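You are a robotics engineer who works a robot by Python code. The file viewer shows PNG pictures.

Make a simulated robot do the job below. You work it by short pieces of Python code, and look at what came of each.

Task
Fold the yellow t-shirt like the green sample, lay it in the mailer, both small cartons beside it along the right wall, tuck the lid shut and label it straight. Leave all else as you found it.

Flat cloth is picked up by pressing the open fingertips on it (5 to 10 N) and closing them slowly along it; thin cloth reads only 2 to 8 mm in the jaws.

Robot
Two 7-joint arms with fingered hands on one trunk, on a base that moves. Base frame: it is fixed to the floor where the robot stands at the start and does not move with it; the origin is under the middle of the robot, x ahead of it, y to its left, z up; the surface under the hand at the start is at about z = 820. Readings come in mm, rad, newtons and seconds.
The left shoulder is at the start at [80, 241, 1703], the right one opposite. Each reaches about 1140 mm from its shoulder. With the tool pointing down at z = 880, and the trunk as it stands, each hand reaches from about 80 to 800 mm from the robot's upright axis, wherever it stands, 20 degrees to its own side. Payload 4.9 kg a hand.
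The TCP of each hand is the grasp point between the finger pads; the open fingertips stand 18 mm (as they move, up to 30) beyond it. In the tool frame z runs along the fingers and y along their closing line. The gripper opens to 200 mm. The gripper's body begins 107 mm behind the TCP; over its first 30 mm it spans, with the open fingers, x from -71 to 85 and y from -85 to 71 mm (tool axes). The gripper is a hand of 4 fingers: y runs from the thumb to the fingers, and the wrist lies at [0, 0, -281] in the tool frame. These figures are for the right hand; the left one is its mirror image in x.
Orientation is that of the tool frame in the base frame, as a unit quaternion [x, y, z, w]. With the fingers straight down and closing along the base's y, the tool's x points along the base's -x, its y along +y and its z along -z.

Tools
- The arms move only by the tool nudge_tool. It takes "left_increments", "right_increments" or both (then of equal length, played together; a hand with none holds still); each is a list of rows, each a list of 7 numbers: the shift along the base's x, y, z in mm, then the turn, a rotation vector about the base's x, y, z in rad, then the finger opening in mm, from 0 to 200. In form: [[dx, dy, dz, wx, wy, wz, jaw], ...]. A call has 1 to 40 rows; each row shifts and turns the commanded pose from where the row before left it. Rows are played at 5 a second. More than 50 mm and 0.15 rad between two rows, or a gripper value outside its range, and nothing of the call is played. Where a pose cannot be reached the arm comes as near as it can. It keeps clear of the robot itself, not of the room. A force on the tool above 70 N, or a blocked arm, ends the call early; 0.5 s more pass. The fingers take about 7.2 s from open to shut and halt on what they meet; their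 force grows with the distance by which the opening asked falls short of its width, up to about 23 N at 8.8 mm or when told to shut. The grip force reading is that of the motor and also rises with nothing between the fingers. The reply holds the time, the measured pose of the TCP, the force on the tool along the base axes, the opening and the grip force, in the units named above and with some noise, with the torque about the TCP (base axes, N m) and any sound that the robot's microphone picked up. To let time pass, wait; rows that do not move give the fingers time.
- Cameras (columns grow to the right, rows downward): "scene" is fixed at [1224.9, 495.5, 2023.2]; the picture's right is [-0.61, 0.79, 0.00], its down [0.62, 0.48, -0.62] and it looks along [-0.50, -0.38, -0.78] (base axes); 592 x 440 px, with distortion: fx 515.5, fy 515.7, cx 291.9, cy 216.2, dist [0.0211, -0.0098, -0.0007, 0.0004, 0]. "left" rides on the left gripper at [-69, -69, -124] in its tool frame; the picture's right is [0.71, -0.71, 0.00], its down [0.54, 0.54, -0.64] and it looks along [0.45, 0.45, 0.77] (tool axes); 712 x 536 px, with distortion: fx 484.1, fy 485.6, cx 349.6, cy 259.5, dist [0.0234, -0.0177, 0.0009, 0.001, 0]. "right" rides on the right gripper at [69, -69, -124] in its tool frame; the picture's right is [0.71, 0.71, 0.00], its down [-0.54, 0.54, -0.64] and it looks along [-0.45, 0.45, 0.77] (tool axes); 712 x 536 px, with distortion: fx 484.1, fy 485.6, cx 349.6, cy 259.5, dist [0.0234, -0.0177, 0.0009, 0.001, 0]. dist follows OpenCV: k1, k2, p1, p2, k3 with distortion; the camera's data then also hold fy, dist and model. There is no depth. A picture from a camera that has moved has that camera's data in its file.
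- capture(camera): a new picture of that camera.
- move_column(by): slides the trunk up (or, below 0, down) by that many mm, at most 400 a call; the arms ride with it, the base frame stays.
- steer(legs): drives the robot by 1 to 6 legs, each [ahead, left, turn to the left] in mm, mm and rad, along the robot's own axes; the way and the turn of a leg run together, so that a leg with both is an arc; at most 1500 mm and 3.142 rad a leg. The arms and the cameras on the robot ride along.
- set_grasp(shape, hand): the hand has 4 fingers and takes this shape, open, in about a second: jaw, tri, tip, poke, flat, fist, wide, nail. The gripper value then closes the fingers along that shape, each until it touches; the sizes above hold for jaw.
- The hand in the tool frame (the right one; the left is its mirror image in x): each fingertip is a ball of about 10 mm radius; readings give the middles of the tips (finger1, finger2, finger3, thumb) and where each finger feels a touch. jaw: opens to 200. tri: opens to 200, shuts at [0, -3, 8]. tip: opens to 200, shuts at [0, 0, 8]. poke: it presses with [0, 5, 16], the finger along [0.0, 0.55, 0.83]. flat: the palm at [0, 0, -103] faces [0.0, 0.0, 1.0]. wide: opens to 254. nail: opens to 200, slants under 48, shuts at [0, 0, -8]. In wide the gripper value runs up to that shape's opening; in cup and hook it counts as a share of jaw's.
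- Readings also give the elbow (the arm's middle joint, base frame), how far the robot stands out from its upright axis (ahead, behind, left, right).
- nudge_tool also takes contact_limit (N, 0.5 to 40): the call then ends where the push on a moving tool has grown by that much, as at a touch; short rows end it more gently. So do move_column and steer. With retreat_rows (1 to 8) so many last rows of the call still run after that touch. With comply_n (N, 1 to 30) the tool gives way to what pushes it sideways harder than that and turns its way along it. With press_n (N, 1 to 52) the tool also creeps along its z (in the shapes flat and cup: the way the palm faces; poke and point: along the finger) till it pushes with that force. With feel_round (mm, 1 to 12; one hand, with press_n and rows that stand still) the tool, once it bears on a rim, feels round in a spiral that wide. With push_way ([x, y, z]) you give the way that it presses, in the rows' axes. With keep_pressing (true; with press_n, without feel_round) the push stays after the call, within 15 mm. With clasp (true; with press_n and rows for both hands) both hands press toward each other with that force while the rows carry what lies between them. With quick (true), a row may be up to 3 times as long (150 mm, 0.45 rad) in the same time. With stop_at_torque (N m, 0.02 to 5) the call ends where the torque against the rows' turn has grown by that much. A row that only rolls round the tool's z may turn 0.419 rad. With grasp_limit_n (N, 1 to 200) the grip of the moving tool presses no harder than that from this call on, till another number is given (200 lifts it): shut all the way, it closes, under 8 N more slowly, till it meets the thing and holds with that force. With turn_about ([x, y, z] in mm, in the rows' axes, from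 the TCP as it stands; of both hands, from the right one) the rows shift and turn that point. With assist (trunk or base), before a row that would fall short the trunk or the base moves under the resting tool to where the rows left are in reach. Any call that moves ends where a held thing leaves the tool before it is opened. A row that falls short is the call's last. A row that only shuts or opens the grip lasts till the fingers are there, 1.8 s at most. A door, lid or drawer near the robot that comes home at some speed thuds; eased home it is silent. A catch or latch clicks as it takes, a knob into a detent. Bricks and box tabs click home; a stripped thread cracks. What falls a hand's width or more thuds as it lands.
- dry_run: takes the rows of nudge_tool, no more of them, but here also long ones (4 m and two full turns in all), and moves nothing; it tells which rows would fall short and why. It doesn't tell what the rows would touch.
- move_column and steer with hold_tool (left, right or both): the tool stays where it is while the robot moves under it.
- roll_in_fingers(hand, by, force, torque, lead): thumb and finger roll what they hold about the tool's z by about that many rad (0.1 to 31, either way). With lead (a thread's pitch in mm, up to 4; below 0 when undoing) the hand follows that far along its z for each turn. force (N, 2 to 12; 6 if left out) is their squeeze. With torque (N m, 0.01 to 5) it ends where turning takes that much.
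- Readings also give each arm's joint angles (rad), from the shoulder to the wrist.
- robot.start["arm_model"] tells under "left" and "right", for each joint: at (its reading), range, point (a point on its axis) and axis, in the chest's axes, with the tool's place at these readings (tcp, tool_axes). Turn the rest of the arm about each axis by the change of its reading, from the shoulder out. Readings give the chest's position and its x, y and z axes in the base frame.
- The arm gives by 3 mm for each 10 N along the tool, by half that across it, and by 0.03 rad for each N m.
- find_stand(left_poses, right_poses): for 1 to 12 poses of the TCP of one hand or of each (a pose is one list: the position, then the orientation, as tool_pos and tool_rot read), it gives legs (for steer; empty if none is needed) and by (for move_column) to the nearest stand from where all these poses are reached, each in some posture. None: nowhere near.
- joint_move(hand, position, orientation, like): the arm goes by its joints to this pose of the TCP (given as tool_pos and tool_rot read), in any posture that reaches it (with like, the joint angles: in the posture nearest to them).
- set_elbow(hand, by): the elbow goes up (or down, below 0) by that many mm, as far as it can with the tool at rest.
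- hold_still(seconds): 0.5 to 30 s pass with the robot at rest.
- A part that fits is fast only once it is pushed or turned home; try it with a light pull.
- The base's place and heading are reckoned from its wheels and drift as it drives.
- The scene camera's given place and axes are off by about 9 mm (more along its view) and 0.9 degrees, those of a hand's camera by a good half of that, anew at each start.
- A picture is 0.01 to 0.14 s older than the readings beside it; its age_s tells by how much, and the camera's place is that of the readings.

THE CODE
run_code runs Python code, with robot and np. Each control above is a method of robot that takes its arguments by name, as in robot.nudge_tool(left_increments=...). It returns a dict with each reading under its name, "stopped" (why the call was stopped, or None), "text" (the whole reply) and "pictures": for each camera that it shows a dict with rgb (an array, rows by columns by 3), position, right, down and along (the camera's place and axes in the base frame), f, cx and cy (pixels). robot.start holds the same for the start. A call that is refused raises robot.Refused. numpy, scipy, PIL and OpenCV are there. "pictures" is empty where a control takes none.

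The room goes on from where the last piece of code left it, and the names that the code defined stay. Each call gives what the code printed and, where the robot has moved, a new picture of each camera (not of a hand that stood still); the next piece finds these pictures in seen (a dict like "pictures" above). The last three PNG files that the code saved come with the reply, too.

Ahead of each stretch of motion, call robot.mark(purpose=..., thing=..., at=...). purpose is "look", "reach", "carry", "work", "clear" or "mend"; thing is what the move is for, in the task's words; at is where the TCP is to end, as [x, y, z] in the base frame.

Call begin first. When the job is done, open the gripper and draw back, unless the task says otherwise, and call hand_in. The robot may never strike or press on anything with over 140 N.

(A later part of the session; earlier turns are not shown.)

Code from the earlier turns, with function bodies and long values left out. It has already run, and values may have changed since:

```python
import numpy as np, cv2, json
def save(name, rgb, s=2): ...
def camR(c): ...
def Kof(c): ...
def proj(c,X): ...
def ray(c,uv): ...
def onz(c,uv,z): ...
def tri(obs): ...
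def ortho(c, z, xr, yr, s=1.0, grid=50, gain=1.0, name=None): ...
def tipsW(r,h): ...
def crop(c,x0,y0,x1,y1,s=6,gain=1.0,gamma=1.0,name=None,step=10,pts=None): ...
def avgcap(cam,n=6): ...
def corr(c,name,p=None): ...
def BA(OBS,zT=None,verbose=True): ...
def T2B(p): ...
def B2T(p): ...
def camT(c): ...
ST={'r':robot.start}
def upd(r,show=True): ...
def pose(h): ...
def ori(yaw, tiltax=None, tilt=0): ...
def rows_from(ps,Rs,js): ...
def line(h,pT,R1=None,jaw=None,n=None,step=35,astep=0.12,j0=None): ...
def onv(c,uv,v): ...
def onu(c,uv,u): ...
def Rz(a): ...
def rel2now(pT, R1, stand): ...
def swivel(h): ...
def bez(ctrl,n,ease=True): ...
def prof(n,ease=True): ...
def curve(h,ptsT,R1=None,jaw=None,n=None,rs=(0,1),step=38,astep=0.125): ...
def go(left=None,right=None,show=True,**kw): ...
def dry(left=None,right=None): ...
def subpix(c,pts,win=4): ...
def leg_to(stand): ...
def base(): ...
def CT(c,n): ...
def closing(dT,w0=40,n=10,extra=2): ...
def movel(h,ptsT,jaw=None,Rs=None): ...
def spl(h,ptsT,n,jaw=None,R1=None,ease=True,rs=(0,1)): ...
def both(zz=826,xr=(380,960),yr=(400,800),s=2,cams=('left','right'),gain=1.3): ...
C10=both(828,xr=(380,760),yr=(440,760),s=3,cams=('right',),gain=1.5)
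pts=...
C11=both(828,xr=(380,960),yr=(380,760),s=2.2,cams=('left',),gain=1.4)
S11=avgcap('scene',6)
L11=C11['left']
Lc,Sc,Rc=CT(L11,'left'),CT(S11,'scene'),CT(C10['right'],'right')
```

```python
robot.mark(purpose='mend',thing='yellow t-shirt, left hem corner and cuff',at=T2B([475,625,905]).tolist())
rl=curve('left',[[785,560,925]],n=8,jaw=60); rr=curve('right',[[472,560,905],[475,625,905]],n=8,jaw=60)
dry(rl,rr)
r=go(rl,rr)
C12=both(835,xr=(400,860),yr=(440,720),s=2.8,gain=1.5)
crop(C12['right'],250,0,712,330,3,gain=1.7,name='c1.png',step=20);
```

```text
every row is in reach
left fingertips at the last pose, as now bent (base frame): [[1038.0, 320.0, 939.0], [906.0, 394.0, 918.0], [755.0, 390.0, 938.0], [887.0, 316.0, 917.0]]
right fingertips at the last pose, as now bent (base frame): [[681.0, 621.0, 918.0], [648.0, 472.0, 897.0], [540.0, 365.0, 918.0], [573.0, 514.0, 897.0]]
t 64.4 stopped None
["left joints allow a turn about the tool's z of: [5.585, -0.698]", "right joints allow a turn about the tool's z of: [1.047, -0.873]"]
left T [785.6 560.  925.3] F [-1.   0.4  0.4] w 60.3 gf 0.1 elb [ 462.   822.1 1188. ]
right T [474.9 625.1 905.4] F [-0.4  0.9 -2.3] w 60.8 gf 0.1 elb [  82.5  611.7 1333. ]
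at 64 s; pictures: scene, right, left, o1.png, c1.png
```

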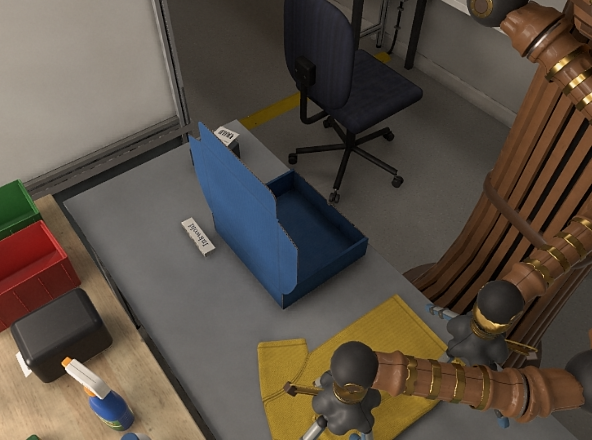

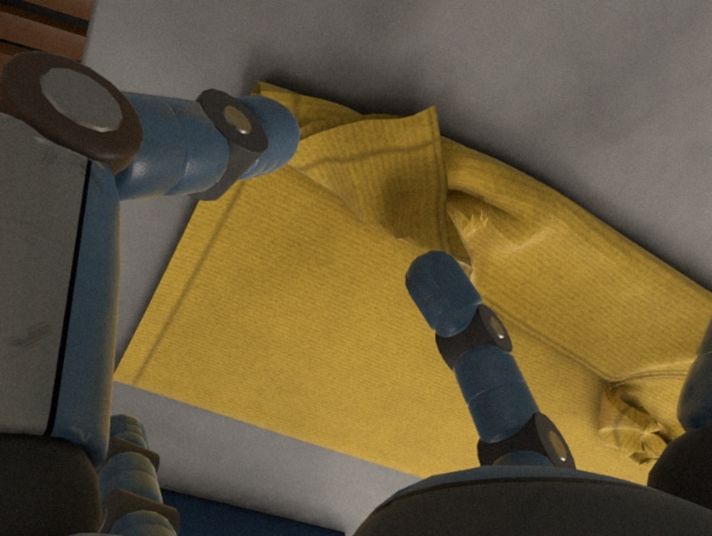

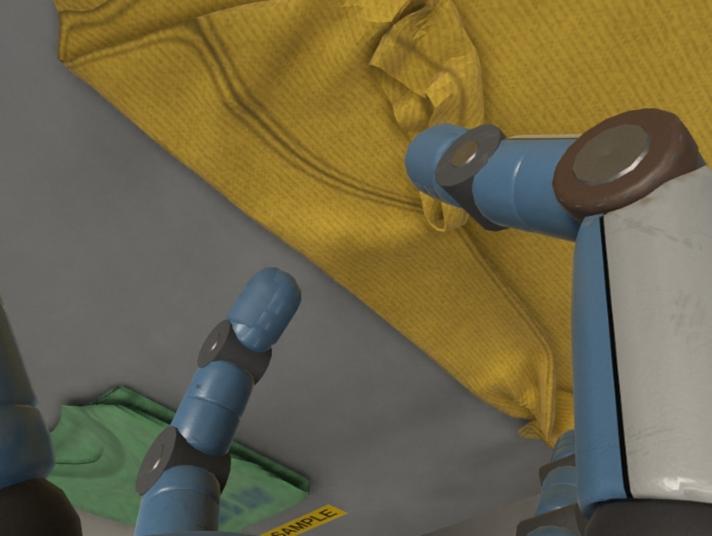

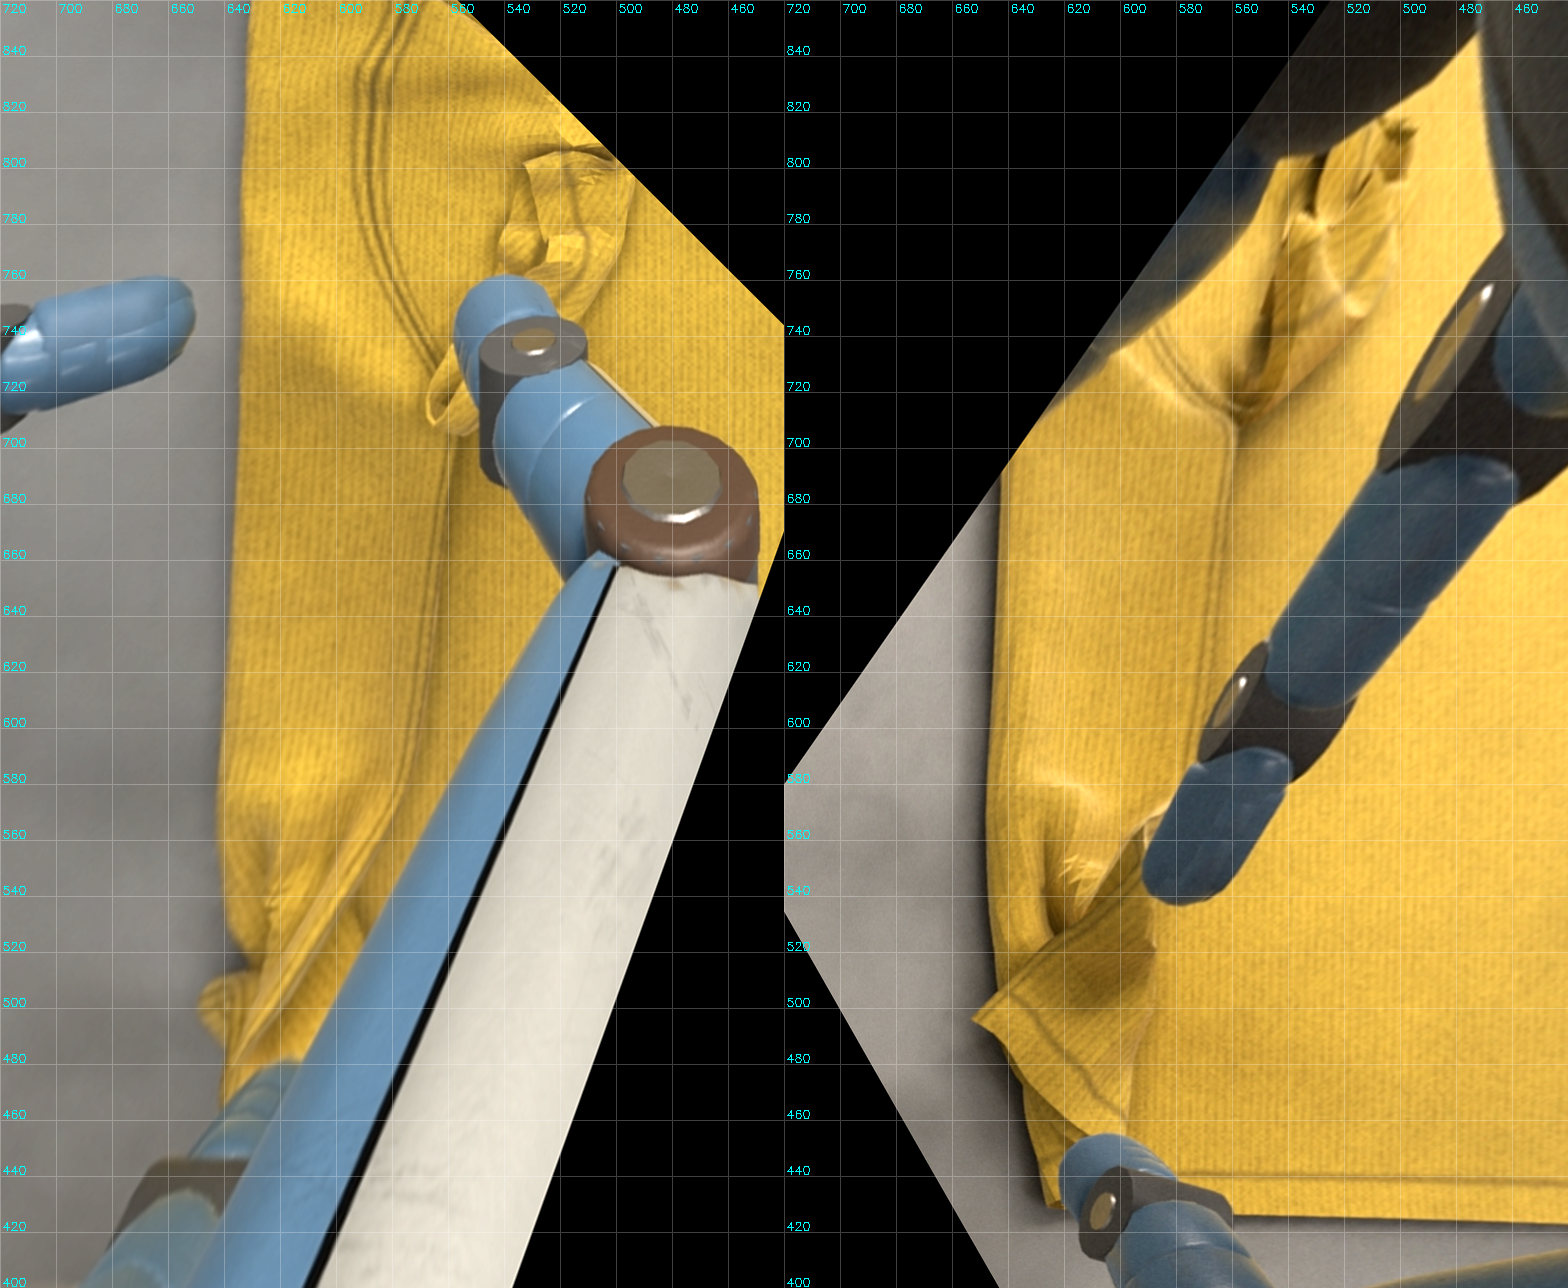

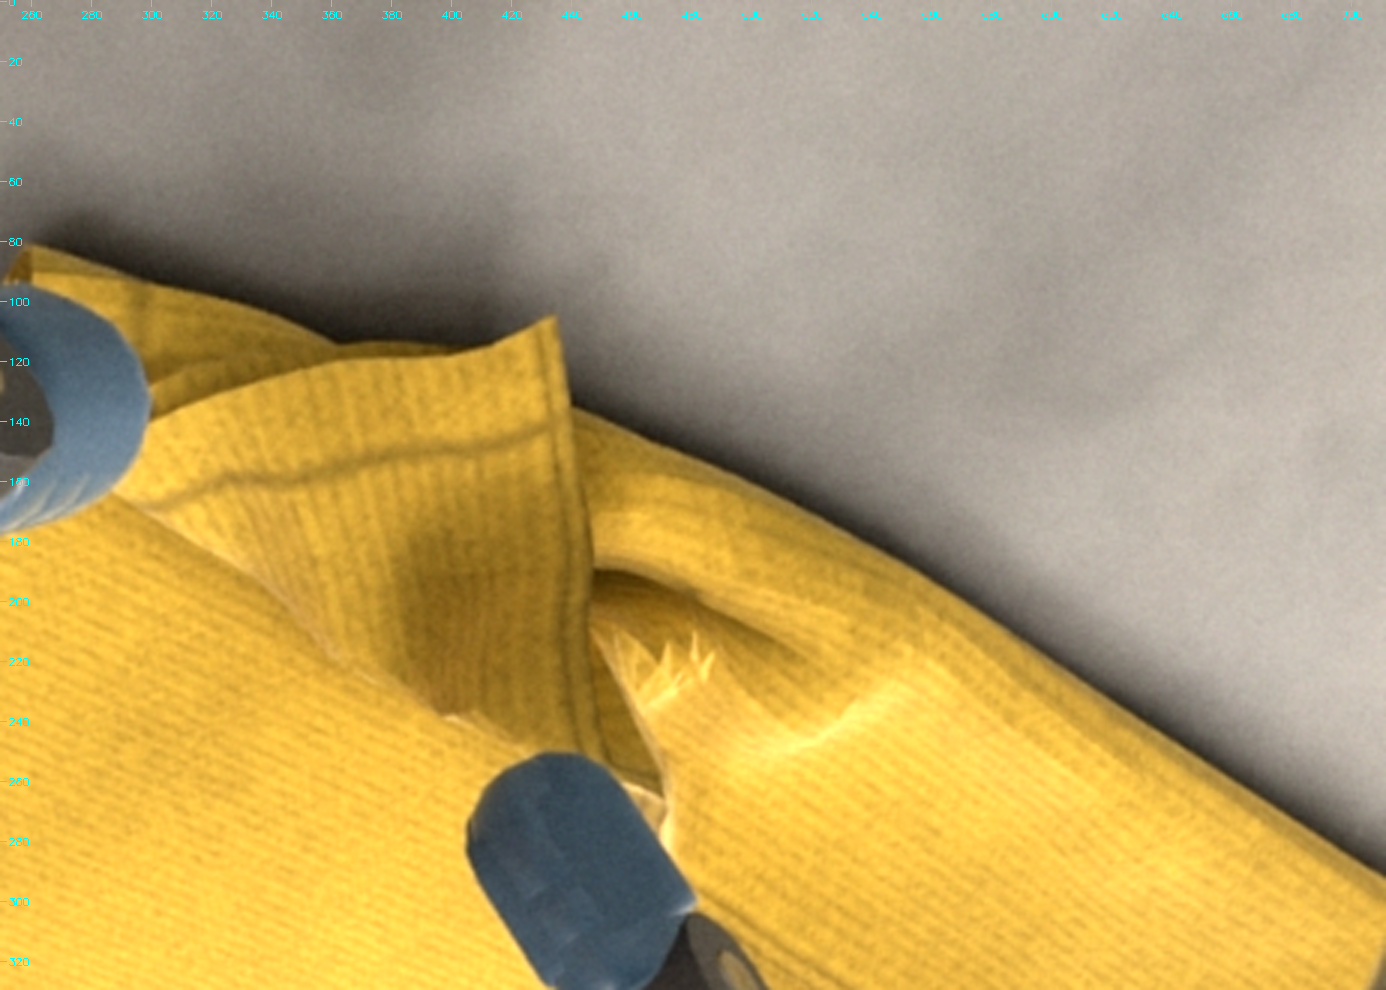

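```python
Lc2,Rc2=CT(C12['left'],'left'),CT(C12['right'],'right')
print('tip',tri([(Lc2,(517,432)),(Rc2,(434,105))]),tri([(Lc,(412,428)),(Rc2,(434,105))]))
print('peak',tri([(Lc,(418,434)),(Rc,(692,157)),(Rc2,(471,266))]))
# seam curve from the two right views
def curve_match(cA,ptsA,cB,polyB,zr=(820,890)):
    out=[]
    polyB=np.array(polyB,float); dense=np.concatenate([np.linspace(polyB[i],polyB[i+1],60) for i in range(len(polyB)-1)])
    for p in ptsA:
        zs=np.arange(*zr,0.5); Xs=np.array([onz(cA,[p],z)[0] for z in zs]); uv=proj(cB,Xs)
        d=np.linalg.norm(uv[:,None]-dense[None],axis=2).min(1); i=d.argmin(); out.append((Xs[i].tolist(),round(float(d[i]),1)))
    return out
print(curve_match(Rc2,[(441,150),(446,185),(446,215),(450,245)],Rc,[(640,0),(649,45),(655,75),(668,120),(690,150)]))
crop(C12['left'],470,330,600,470,8,gain=1.7,name='c1.png');
```

```text
tip (array([498.2, 651.8, 829.6]), [0.1, 0.1]) (array([498.1, 651.4, 829.4]), [0.3, 0.3])
peak (array([539.4, 614.2, 869.8]), [0.9, 2.3, 2.0])
[([510.7, 638.5, 836.0], 5.9), ([516.7, 630.9, 849.5], 0.3), ([519.0, 624.7, 862.5], 0.3), ([522.6, 619.6, 875.0], 0.5)]
at 64 s; pictures: c1.png
```

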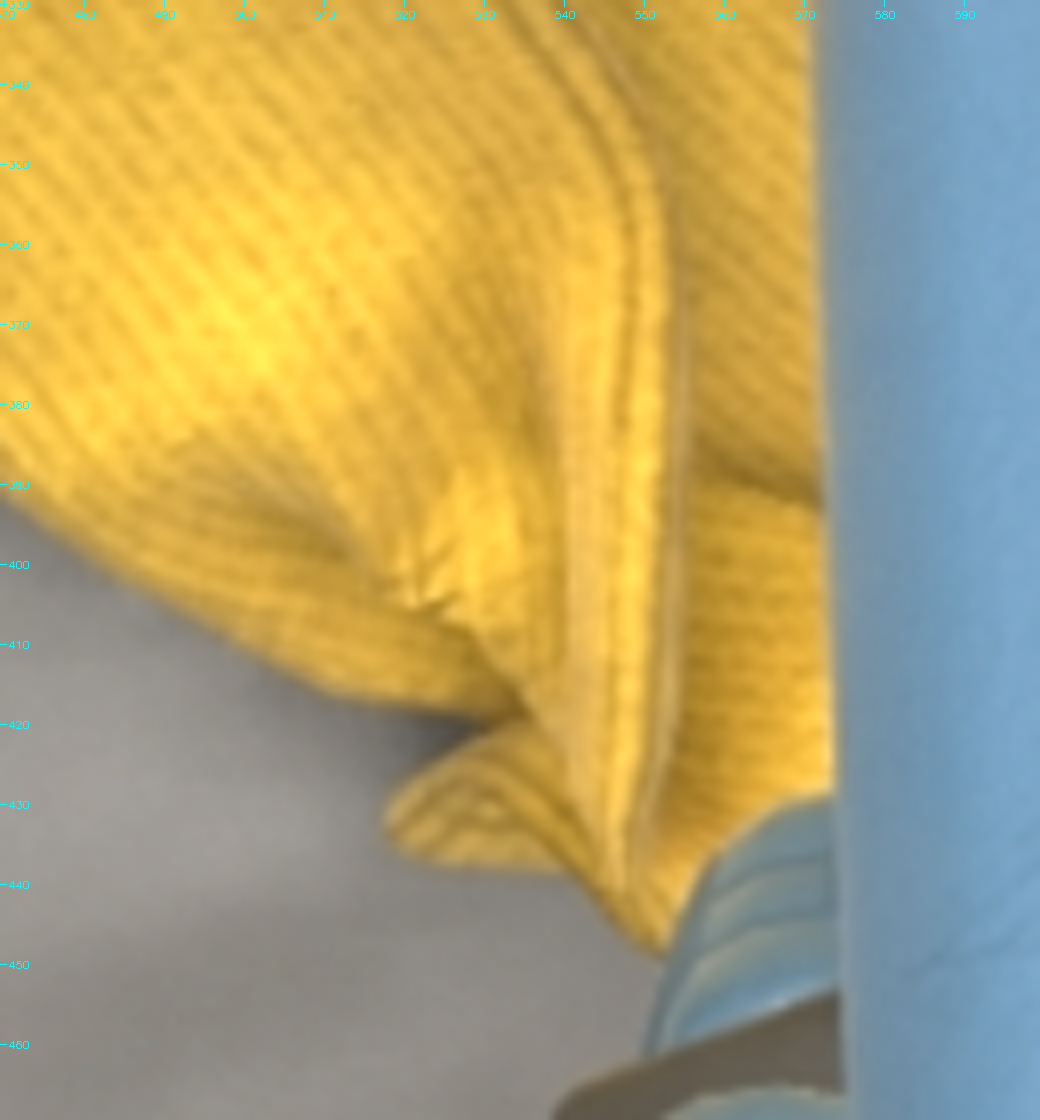

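```python
rr=curve('right',[[509,619,905]],ori(-45),62,n=10)
dry(None,rr)
rr2=rr+[[0,0,-15,0,0,0,62]]*3+[[*T2B([-15,-15,0]),0,0,0.15,0]]*3
dry(None,rr2)
print(ST['r']['right_joint angles'])
```

```text
every row is in reach
right fingertips at the last pose, as now bent (base frame): [[566.0, 604.0, 918.0], [676.0, 500.0, 897.0], [718.0, 354.0, 918.0], [609.0, 459.0, 897.0]]
every row is in reach
right fingertips at the last pose, as now bent (base frame): [[465.0, 525.0, 873.0], [609.0, 479.0, 852.0], [710.0, 367.0, 873.0], [566.0, 413.0, 852.0]]
[-1.812, 1.283, 1.923, 1.607, -1.248, -1.244, 0.19]
at 64 s; pictures: scene
```

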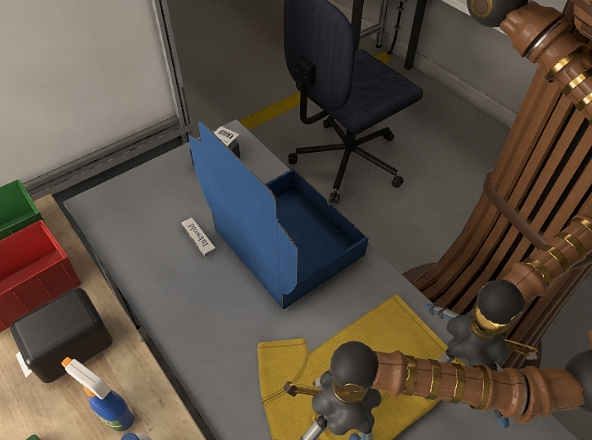

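```python
r=go(None,curve('right',[[509,619,905],[509,619,880]],ori(-45),62,n=10)+[[0,0,-11,0,0,0,62],[0,0,-10,0,0,0,62]],show=False)
Ra=robot.capture(camera='right')['pictures']['right']
r=go(None,closing([-19,-19,0],w0=62,n=12))
print(r['right_fingertips'])
save('c1.png',np.clip(Ra['rgb']*1.4,0,255),1.3)
```

```text
t 70.6 stopped None
["right joints allow a turn about the tool's z of: [2.269, -2.618]"]
left T [785.5 560.1 925.4] F [-0.5  0.8  1.3] w 60.3 gf 0.1 elb [ 462.   822.1 1188. ]
right T [490.8 599.6 858.4] F [ 1.   0.  -0.9] w 0.0 gf 16.2 elb [  93.3  584.5 1269. ]
[[141.7, -0.3, -10.5], [-0.7, 7.2, 11.7], [-143.8, -0.2, -10.0], [-0.3, -7.4, 12.3]]
at 71 s; pictures: scene, right, c1.png
```

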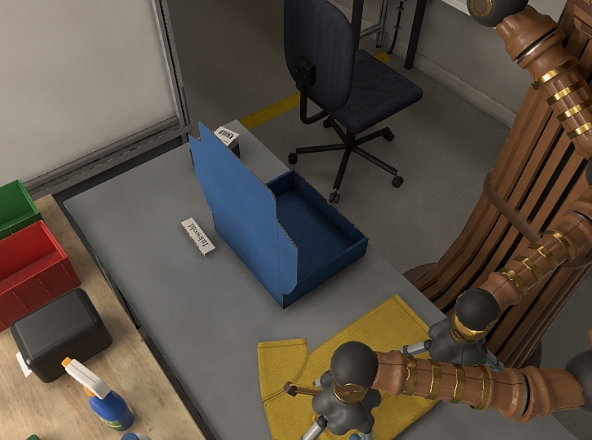

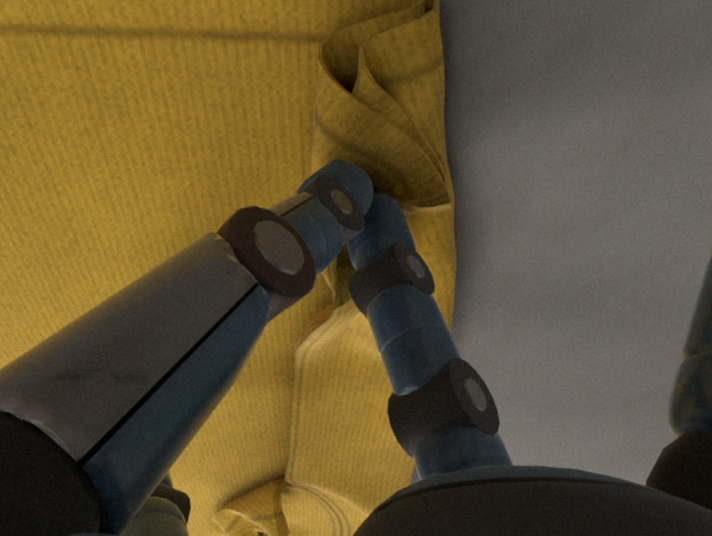

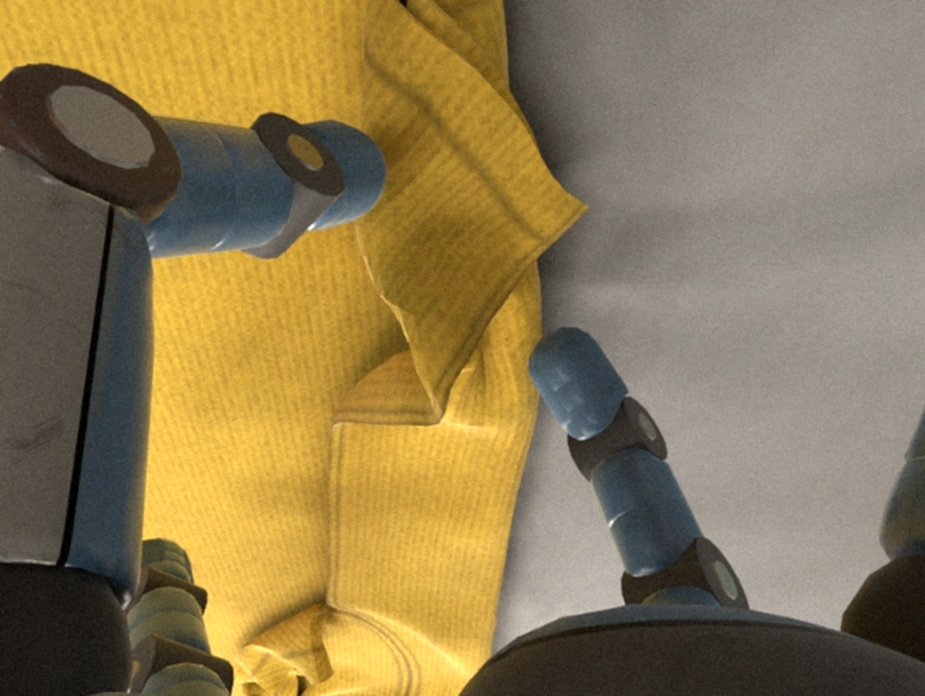

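```python
C13=both(835,xr=(400,660),yr=(500,700),s=4,gain=1.8)
crop(C13['right'],260,0,500,380,4,gain=2.2,gamma=.8,name='c1.png',step=20);
crop(C13['left'],440,300,640,500,6,gain=1.7,name='c2.png');
```

```text
at 71 s; pictures: o1.png, c1.png, c2.png
```

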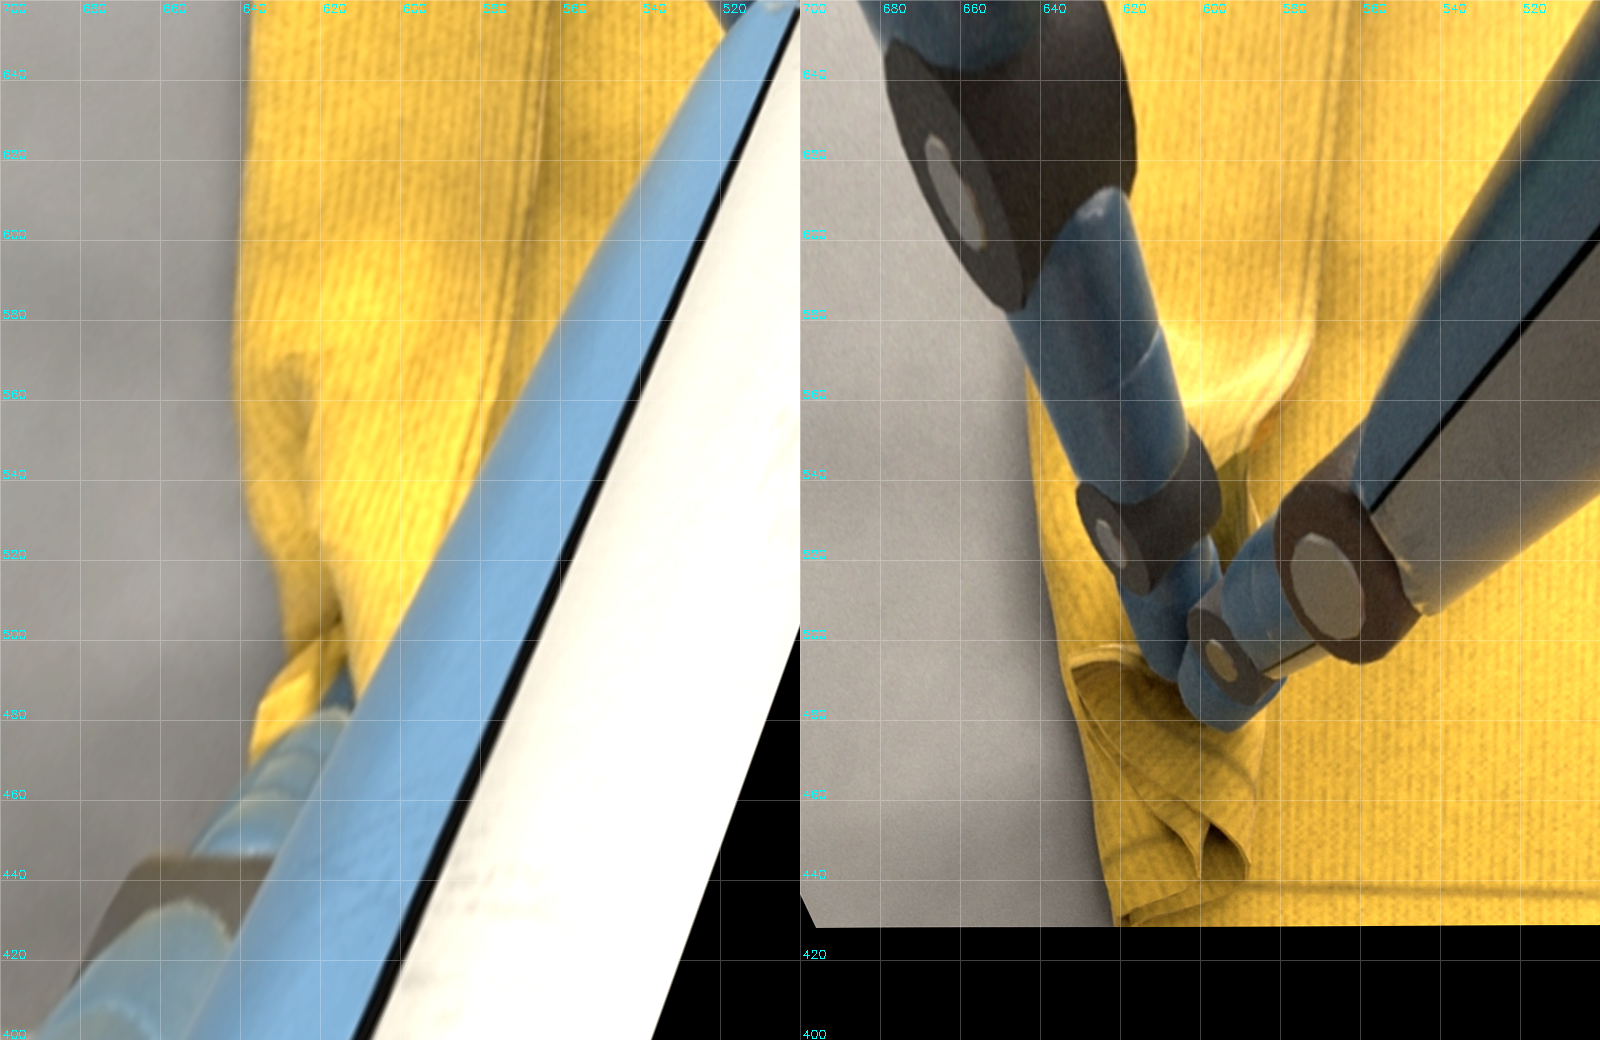

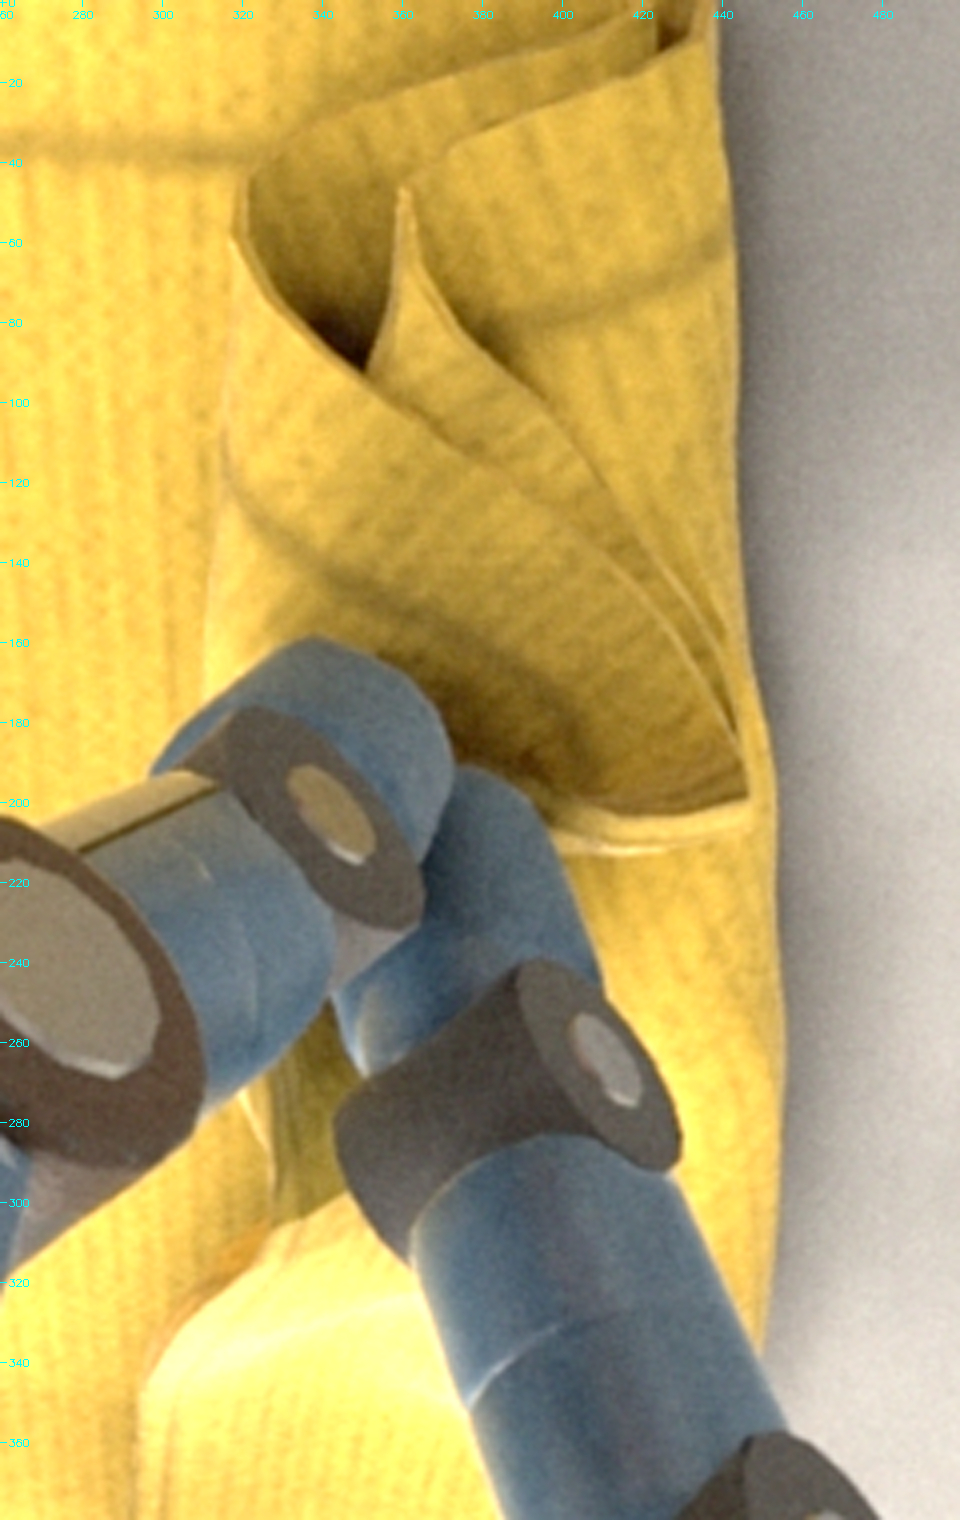

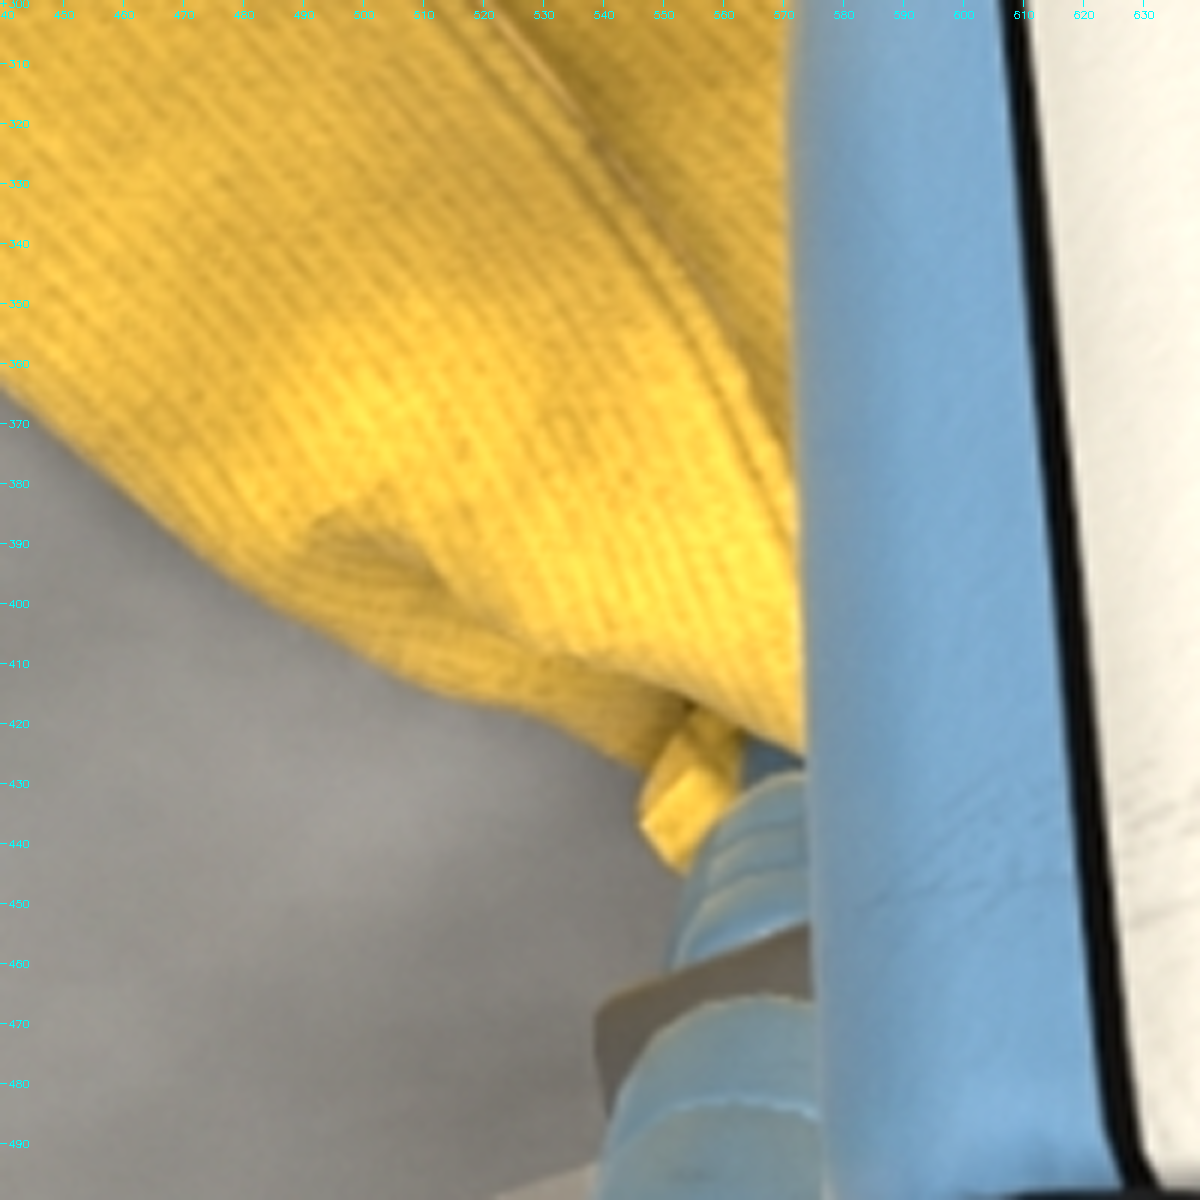

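```python
r=go(None,spl('right',[[476,587,860],[462,572,858]],8,R1=ori(-25)))
print(r['right_fingertips'])
C14=both(835,xr=(400,660),yr=(500,700),s=4,gain=1.8,cams=('right',))
```

```text
t 75.8 stopped None
["right joints allow a turn about the tool's z of: [3.665, -2.618]"]
left T [785.6 560.1 925.3] F [-2.   1.4  0.9] w 60.3 gf 0.1 elb [ 461.8  823.  1188. ]
right T [462.2 572.1 858.1] F [ 0.4 -0.9 -2.6] w 0.0 gf 5.7 elb [ 137.1  320.3 1050. ]
[[119.1, -0.1, 5.2], [-0.1, 6.9, 12.4], [-118.7, 0.0, 5.5], [-0.7, -7.5, 10.3]]
at 76 s; pictures: scene, right, o1.png
```

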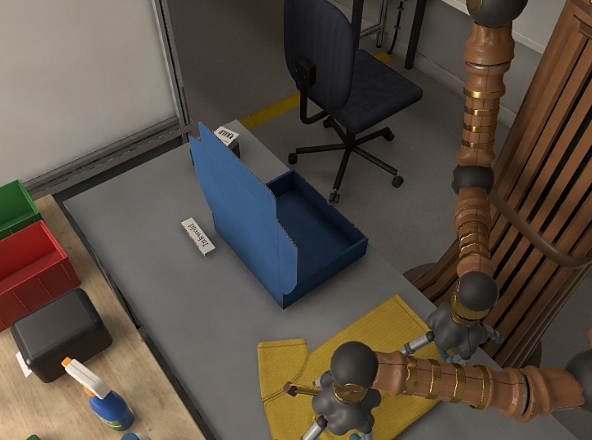

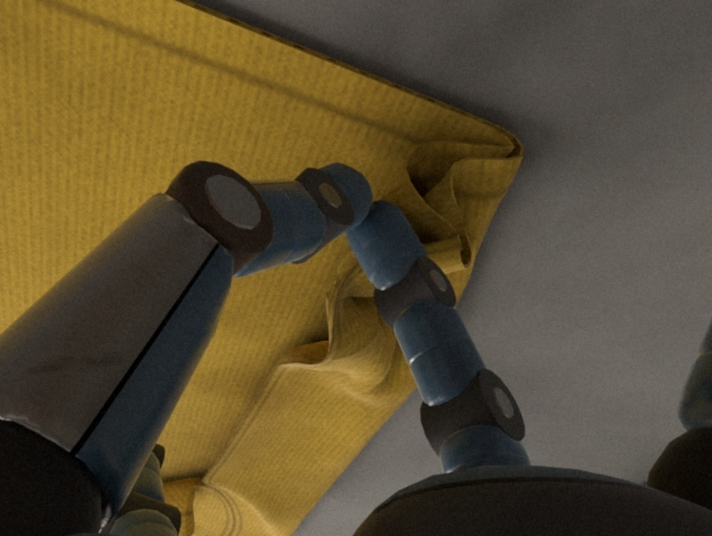

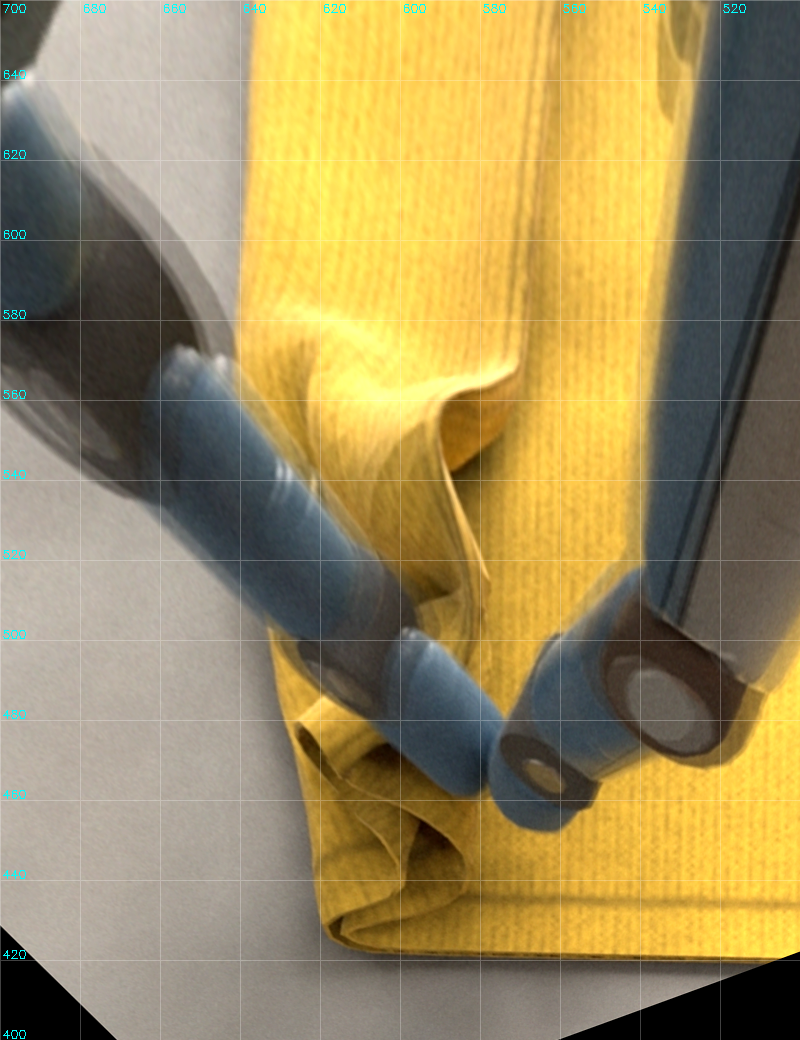

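```python
L14=avgcap('left',4); R14=avgcap('right',4); S14=avgcap('scene',4)
crop(R14,280,110,540,420,4,gain=2.0,gamma=.8,name='c1.png',step=20);
crop(L14,460,330,620,480,7,gain=1.7,name='c2.png');
print(ST['r']['right_joint angles'])
```

```text
[-1.454, 0.262, 0.6, 1.676, -0.161, -1.88, -0.487]
at 76 s; pictures: c1.png, c2.png
```

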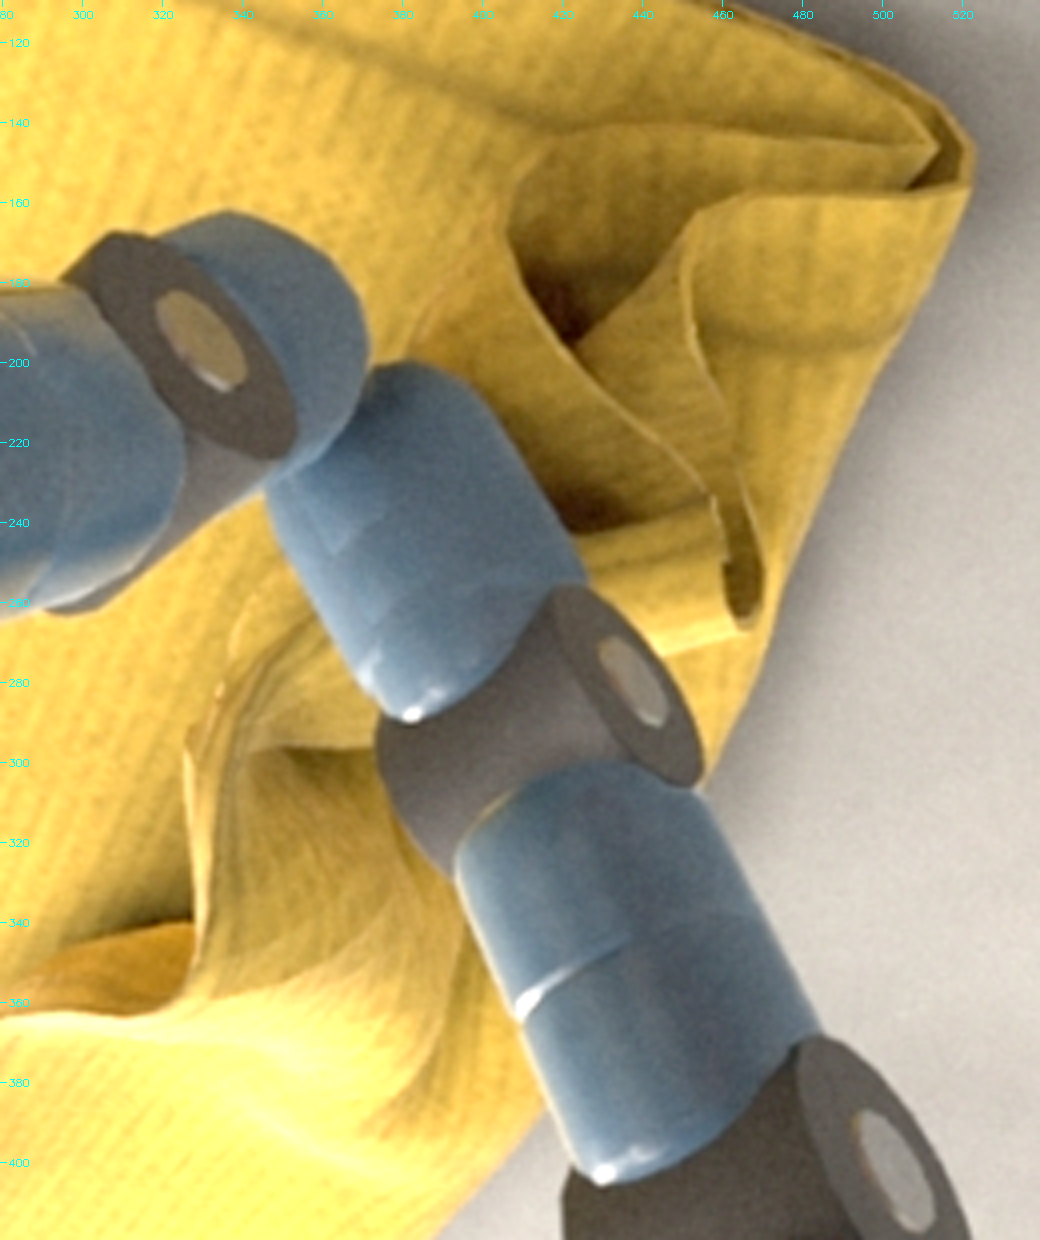

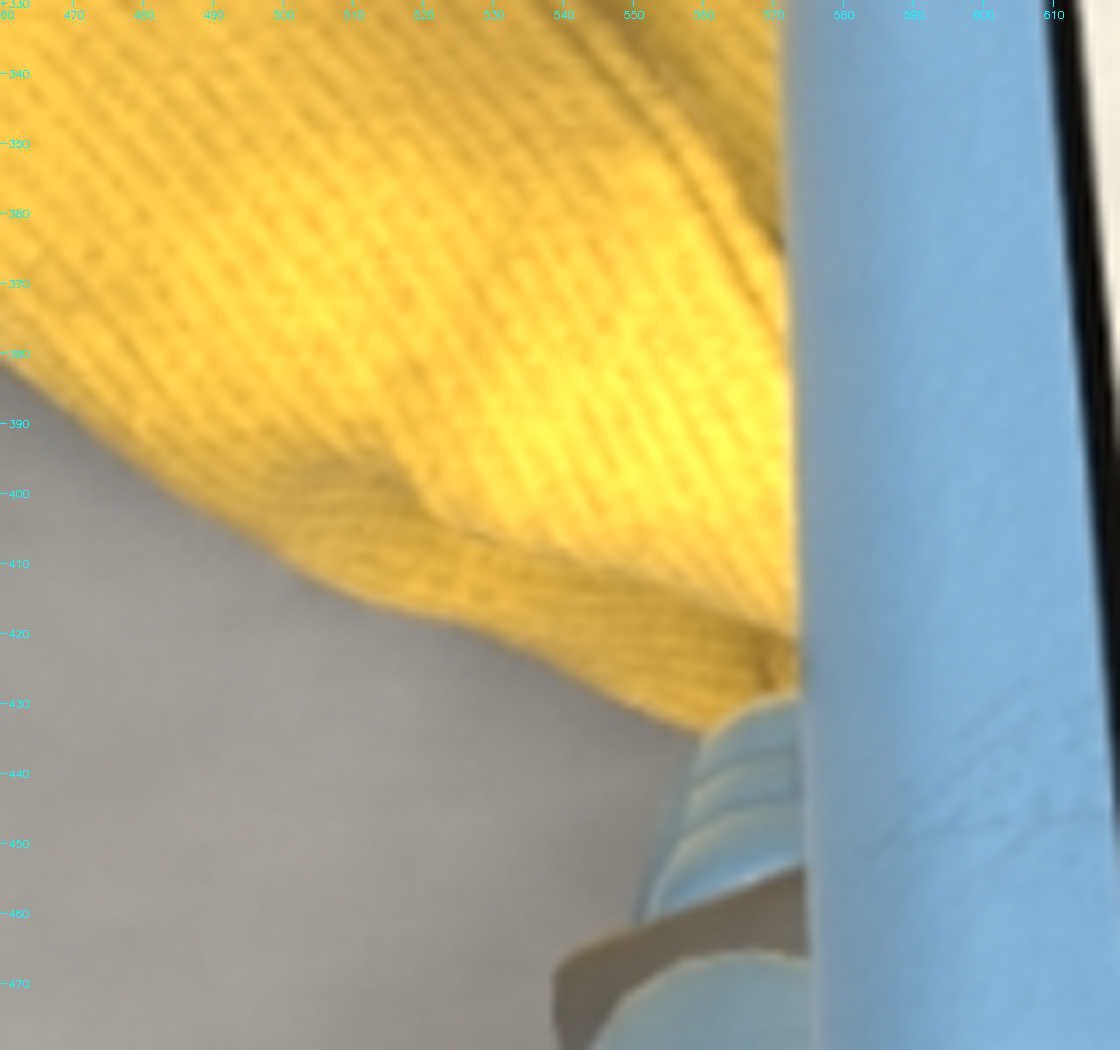

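```python
r=go(None,curve('right',[[460,570,890],[468,600,900]],ori(-25),56,n=10))
R15=avgcap('right',4)
crop(R15,240,60,540,400,4,gain=2.0,gamma=.8,name='c1.png',step=20);
```

```text
t 78.7 stopped None
["right joints allow a turn about the tool's z of: [3.84, -2.618]"]
left T [785.5 560.1 925.3] F [-2.1  1.4  1.1] w 60.3 gf 0.0 elb [ 462.   822.1 1188. ]
right T [467.7 600.4 900.2] F [-2.   0.4 -3.2] w 56.4 gf 0.1 elb [ 149.8  352.3 1064. ]
at 79 s; pictures: scene, right, c1.png
```

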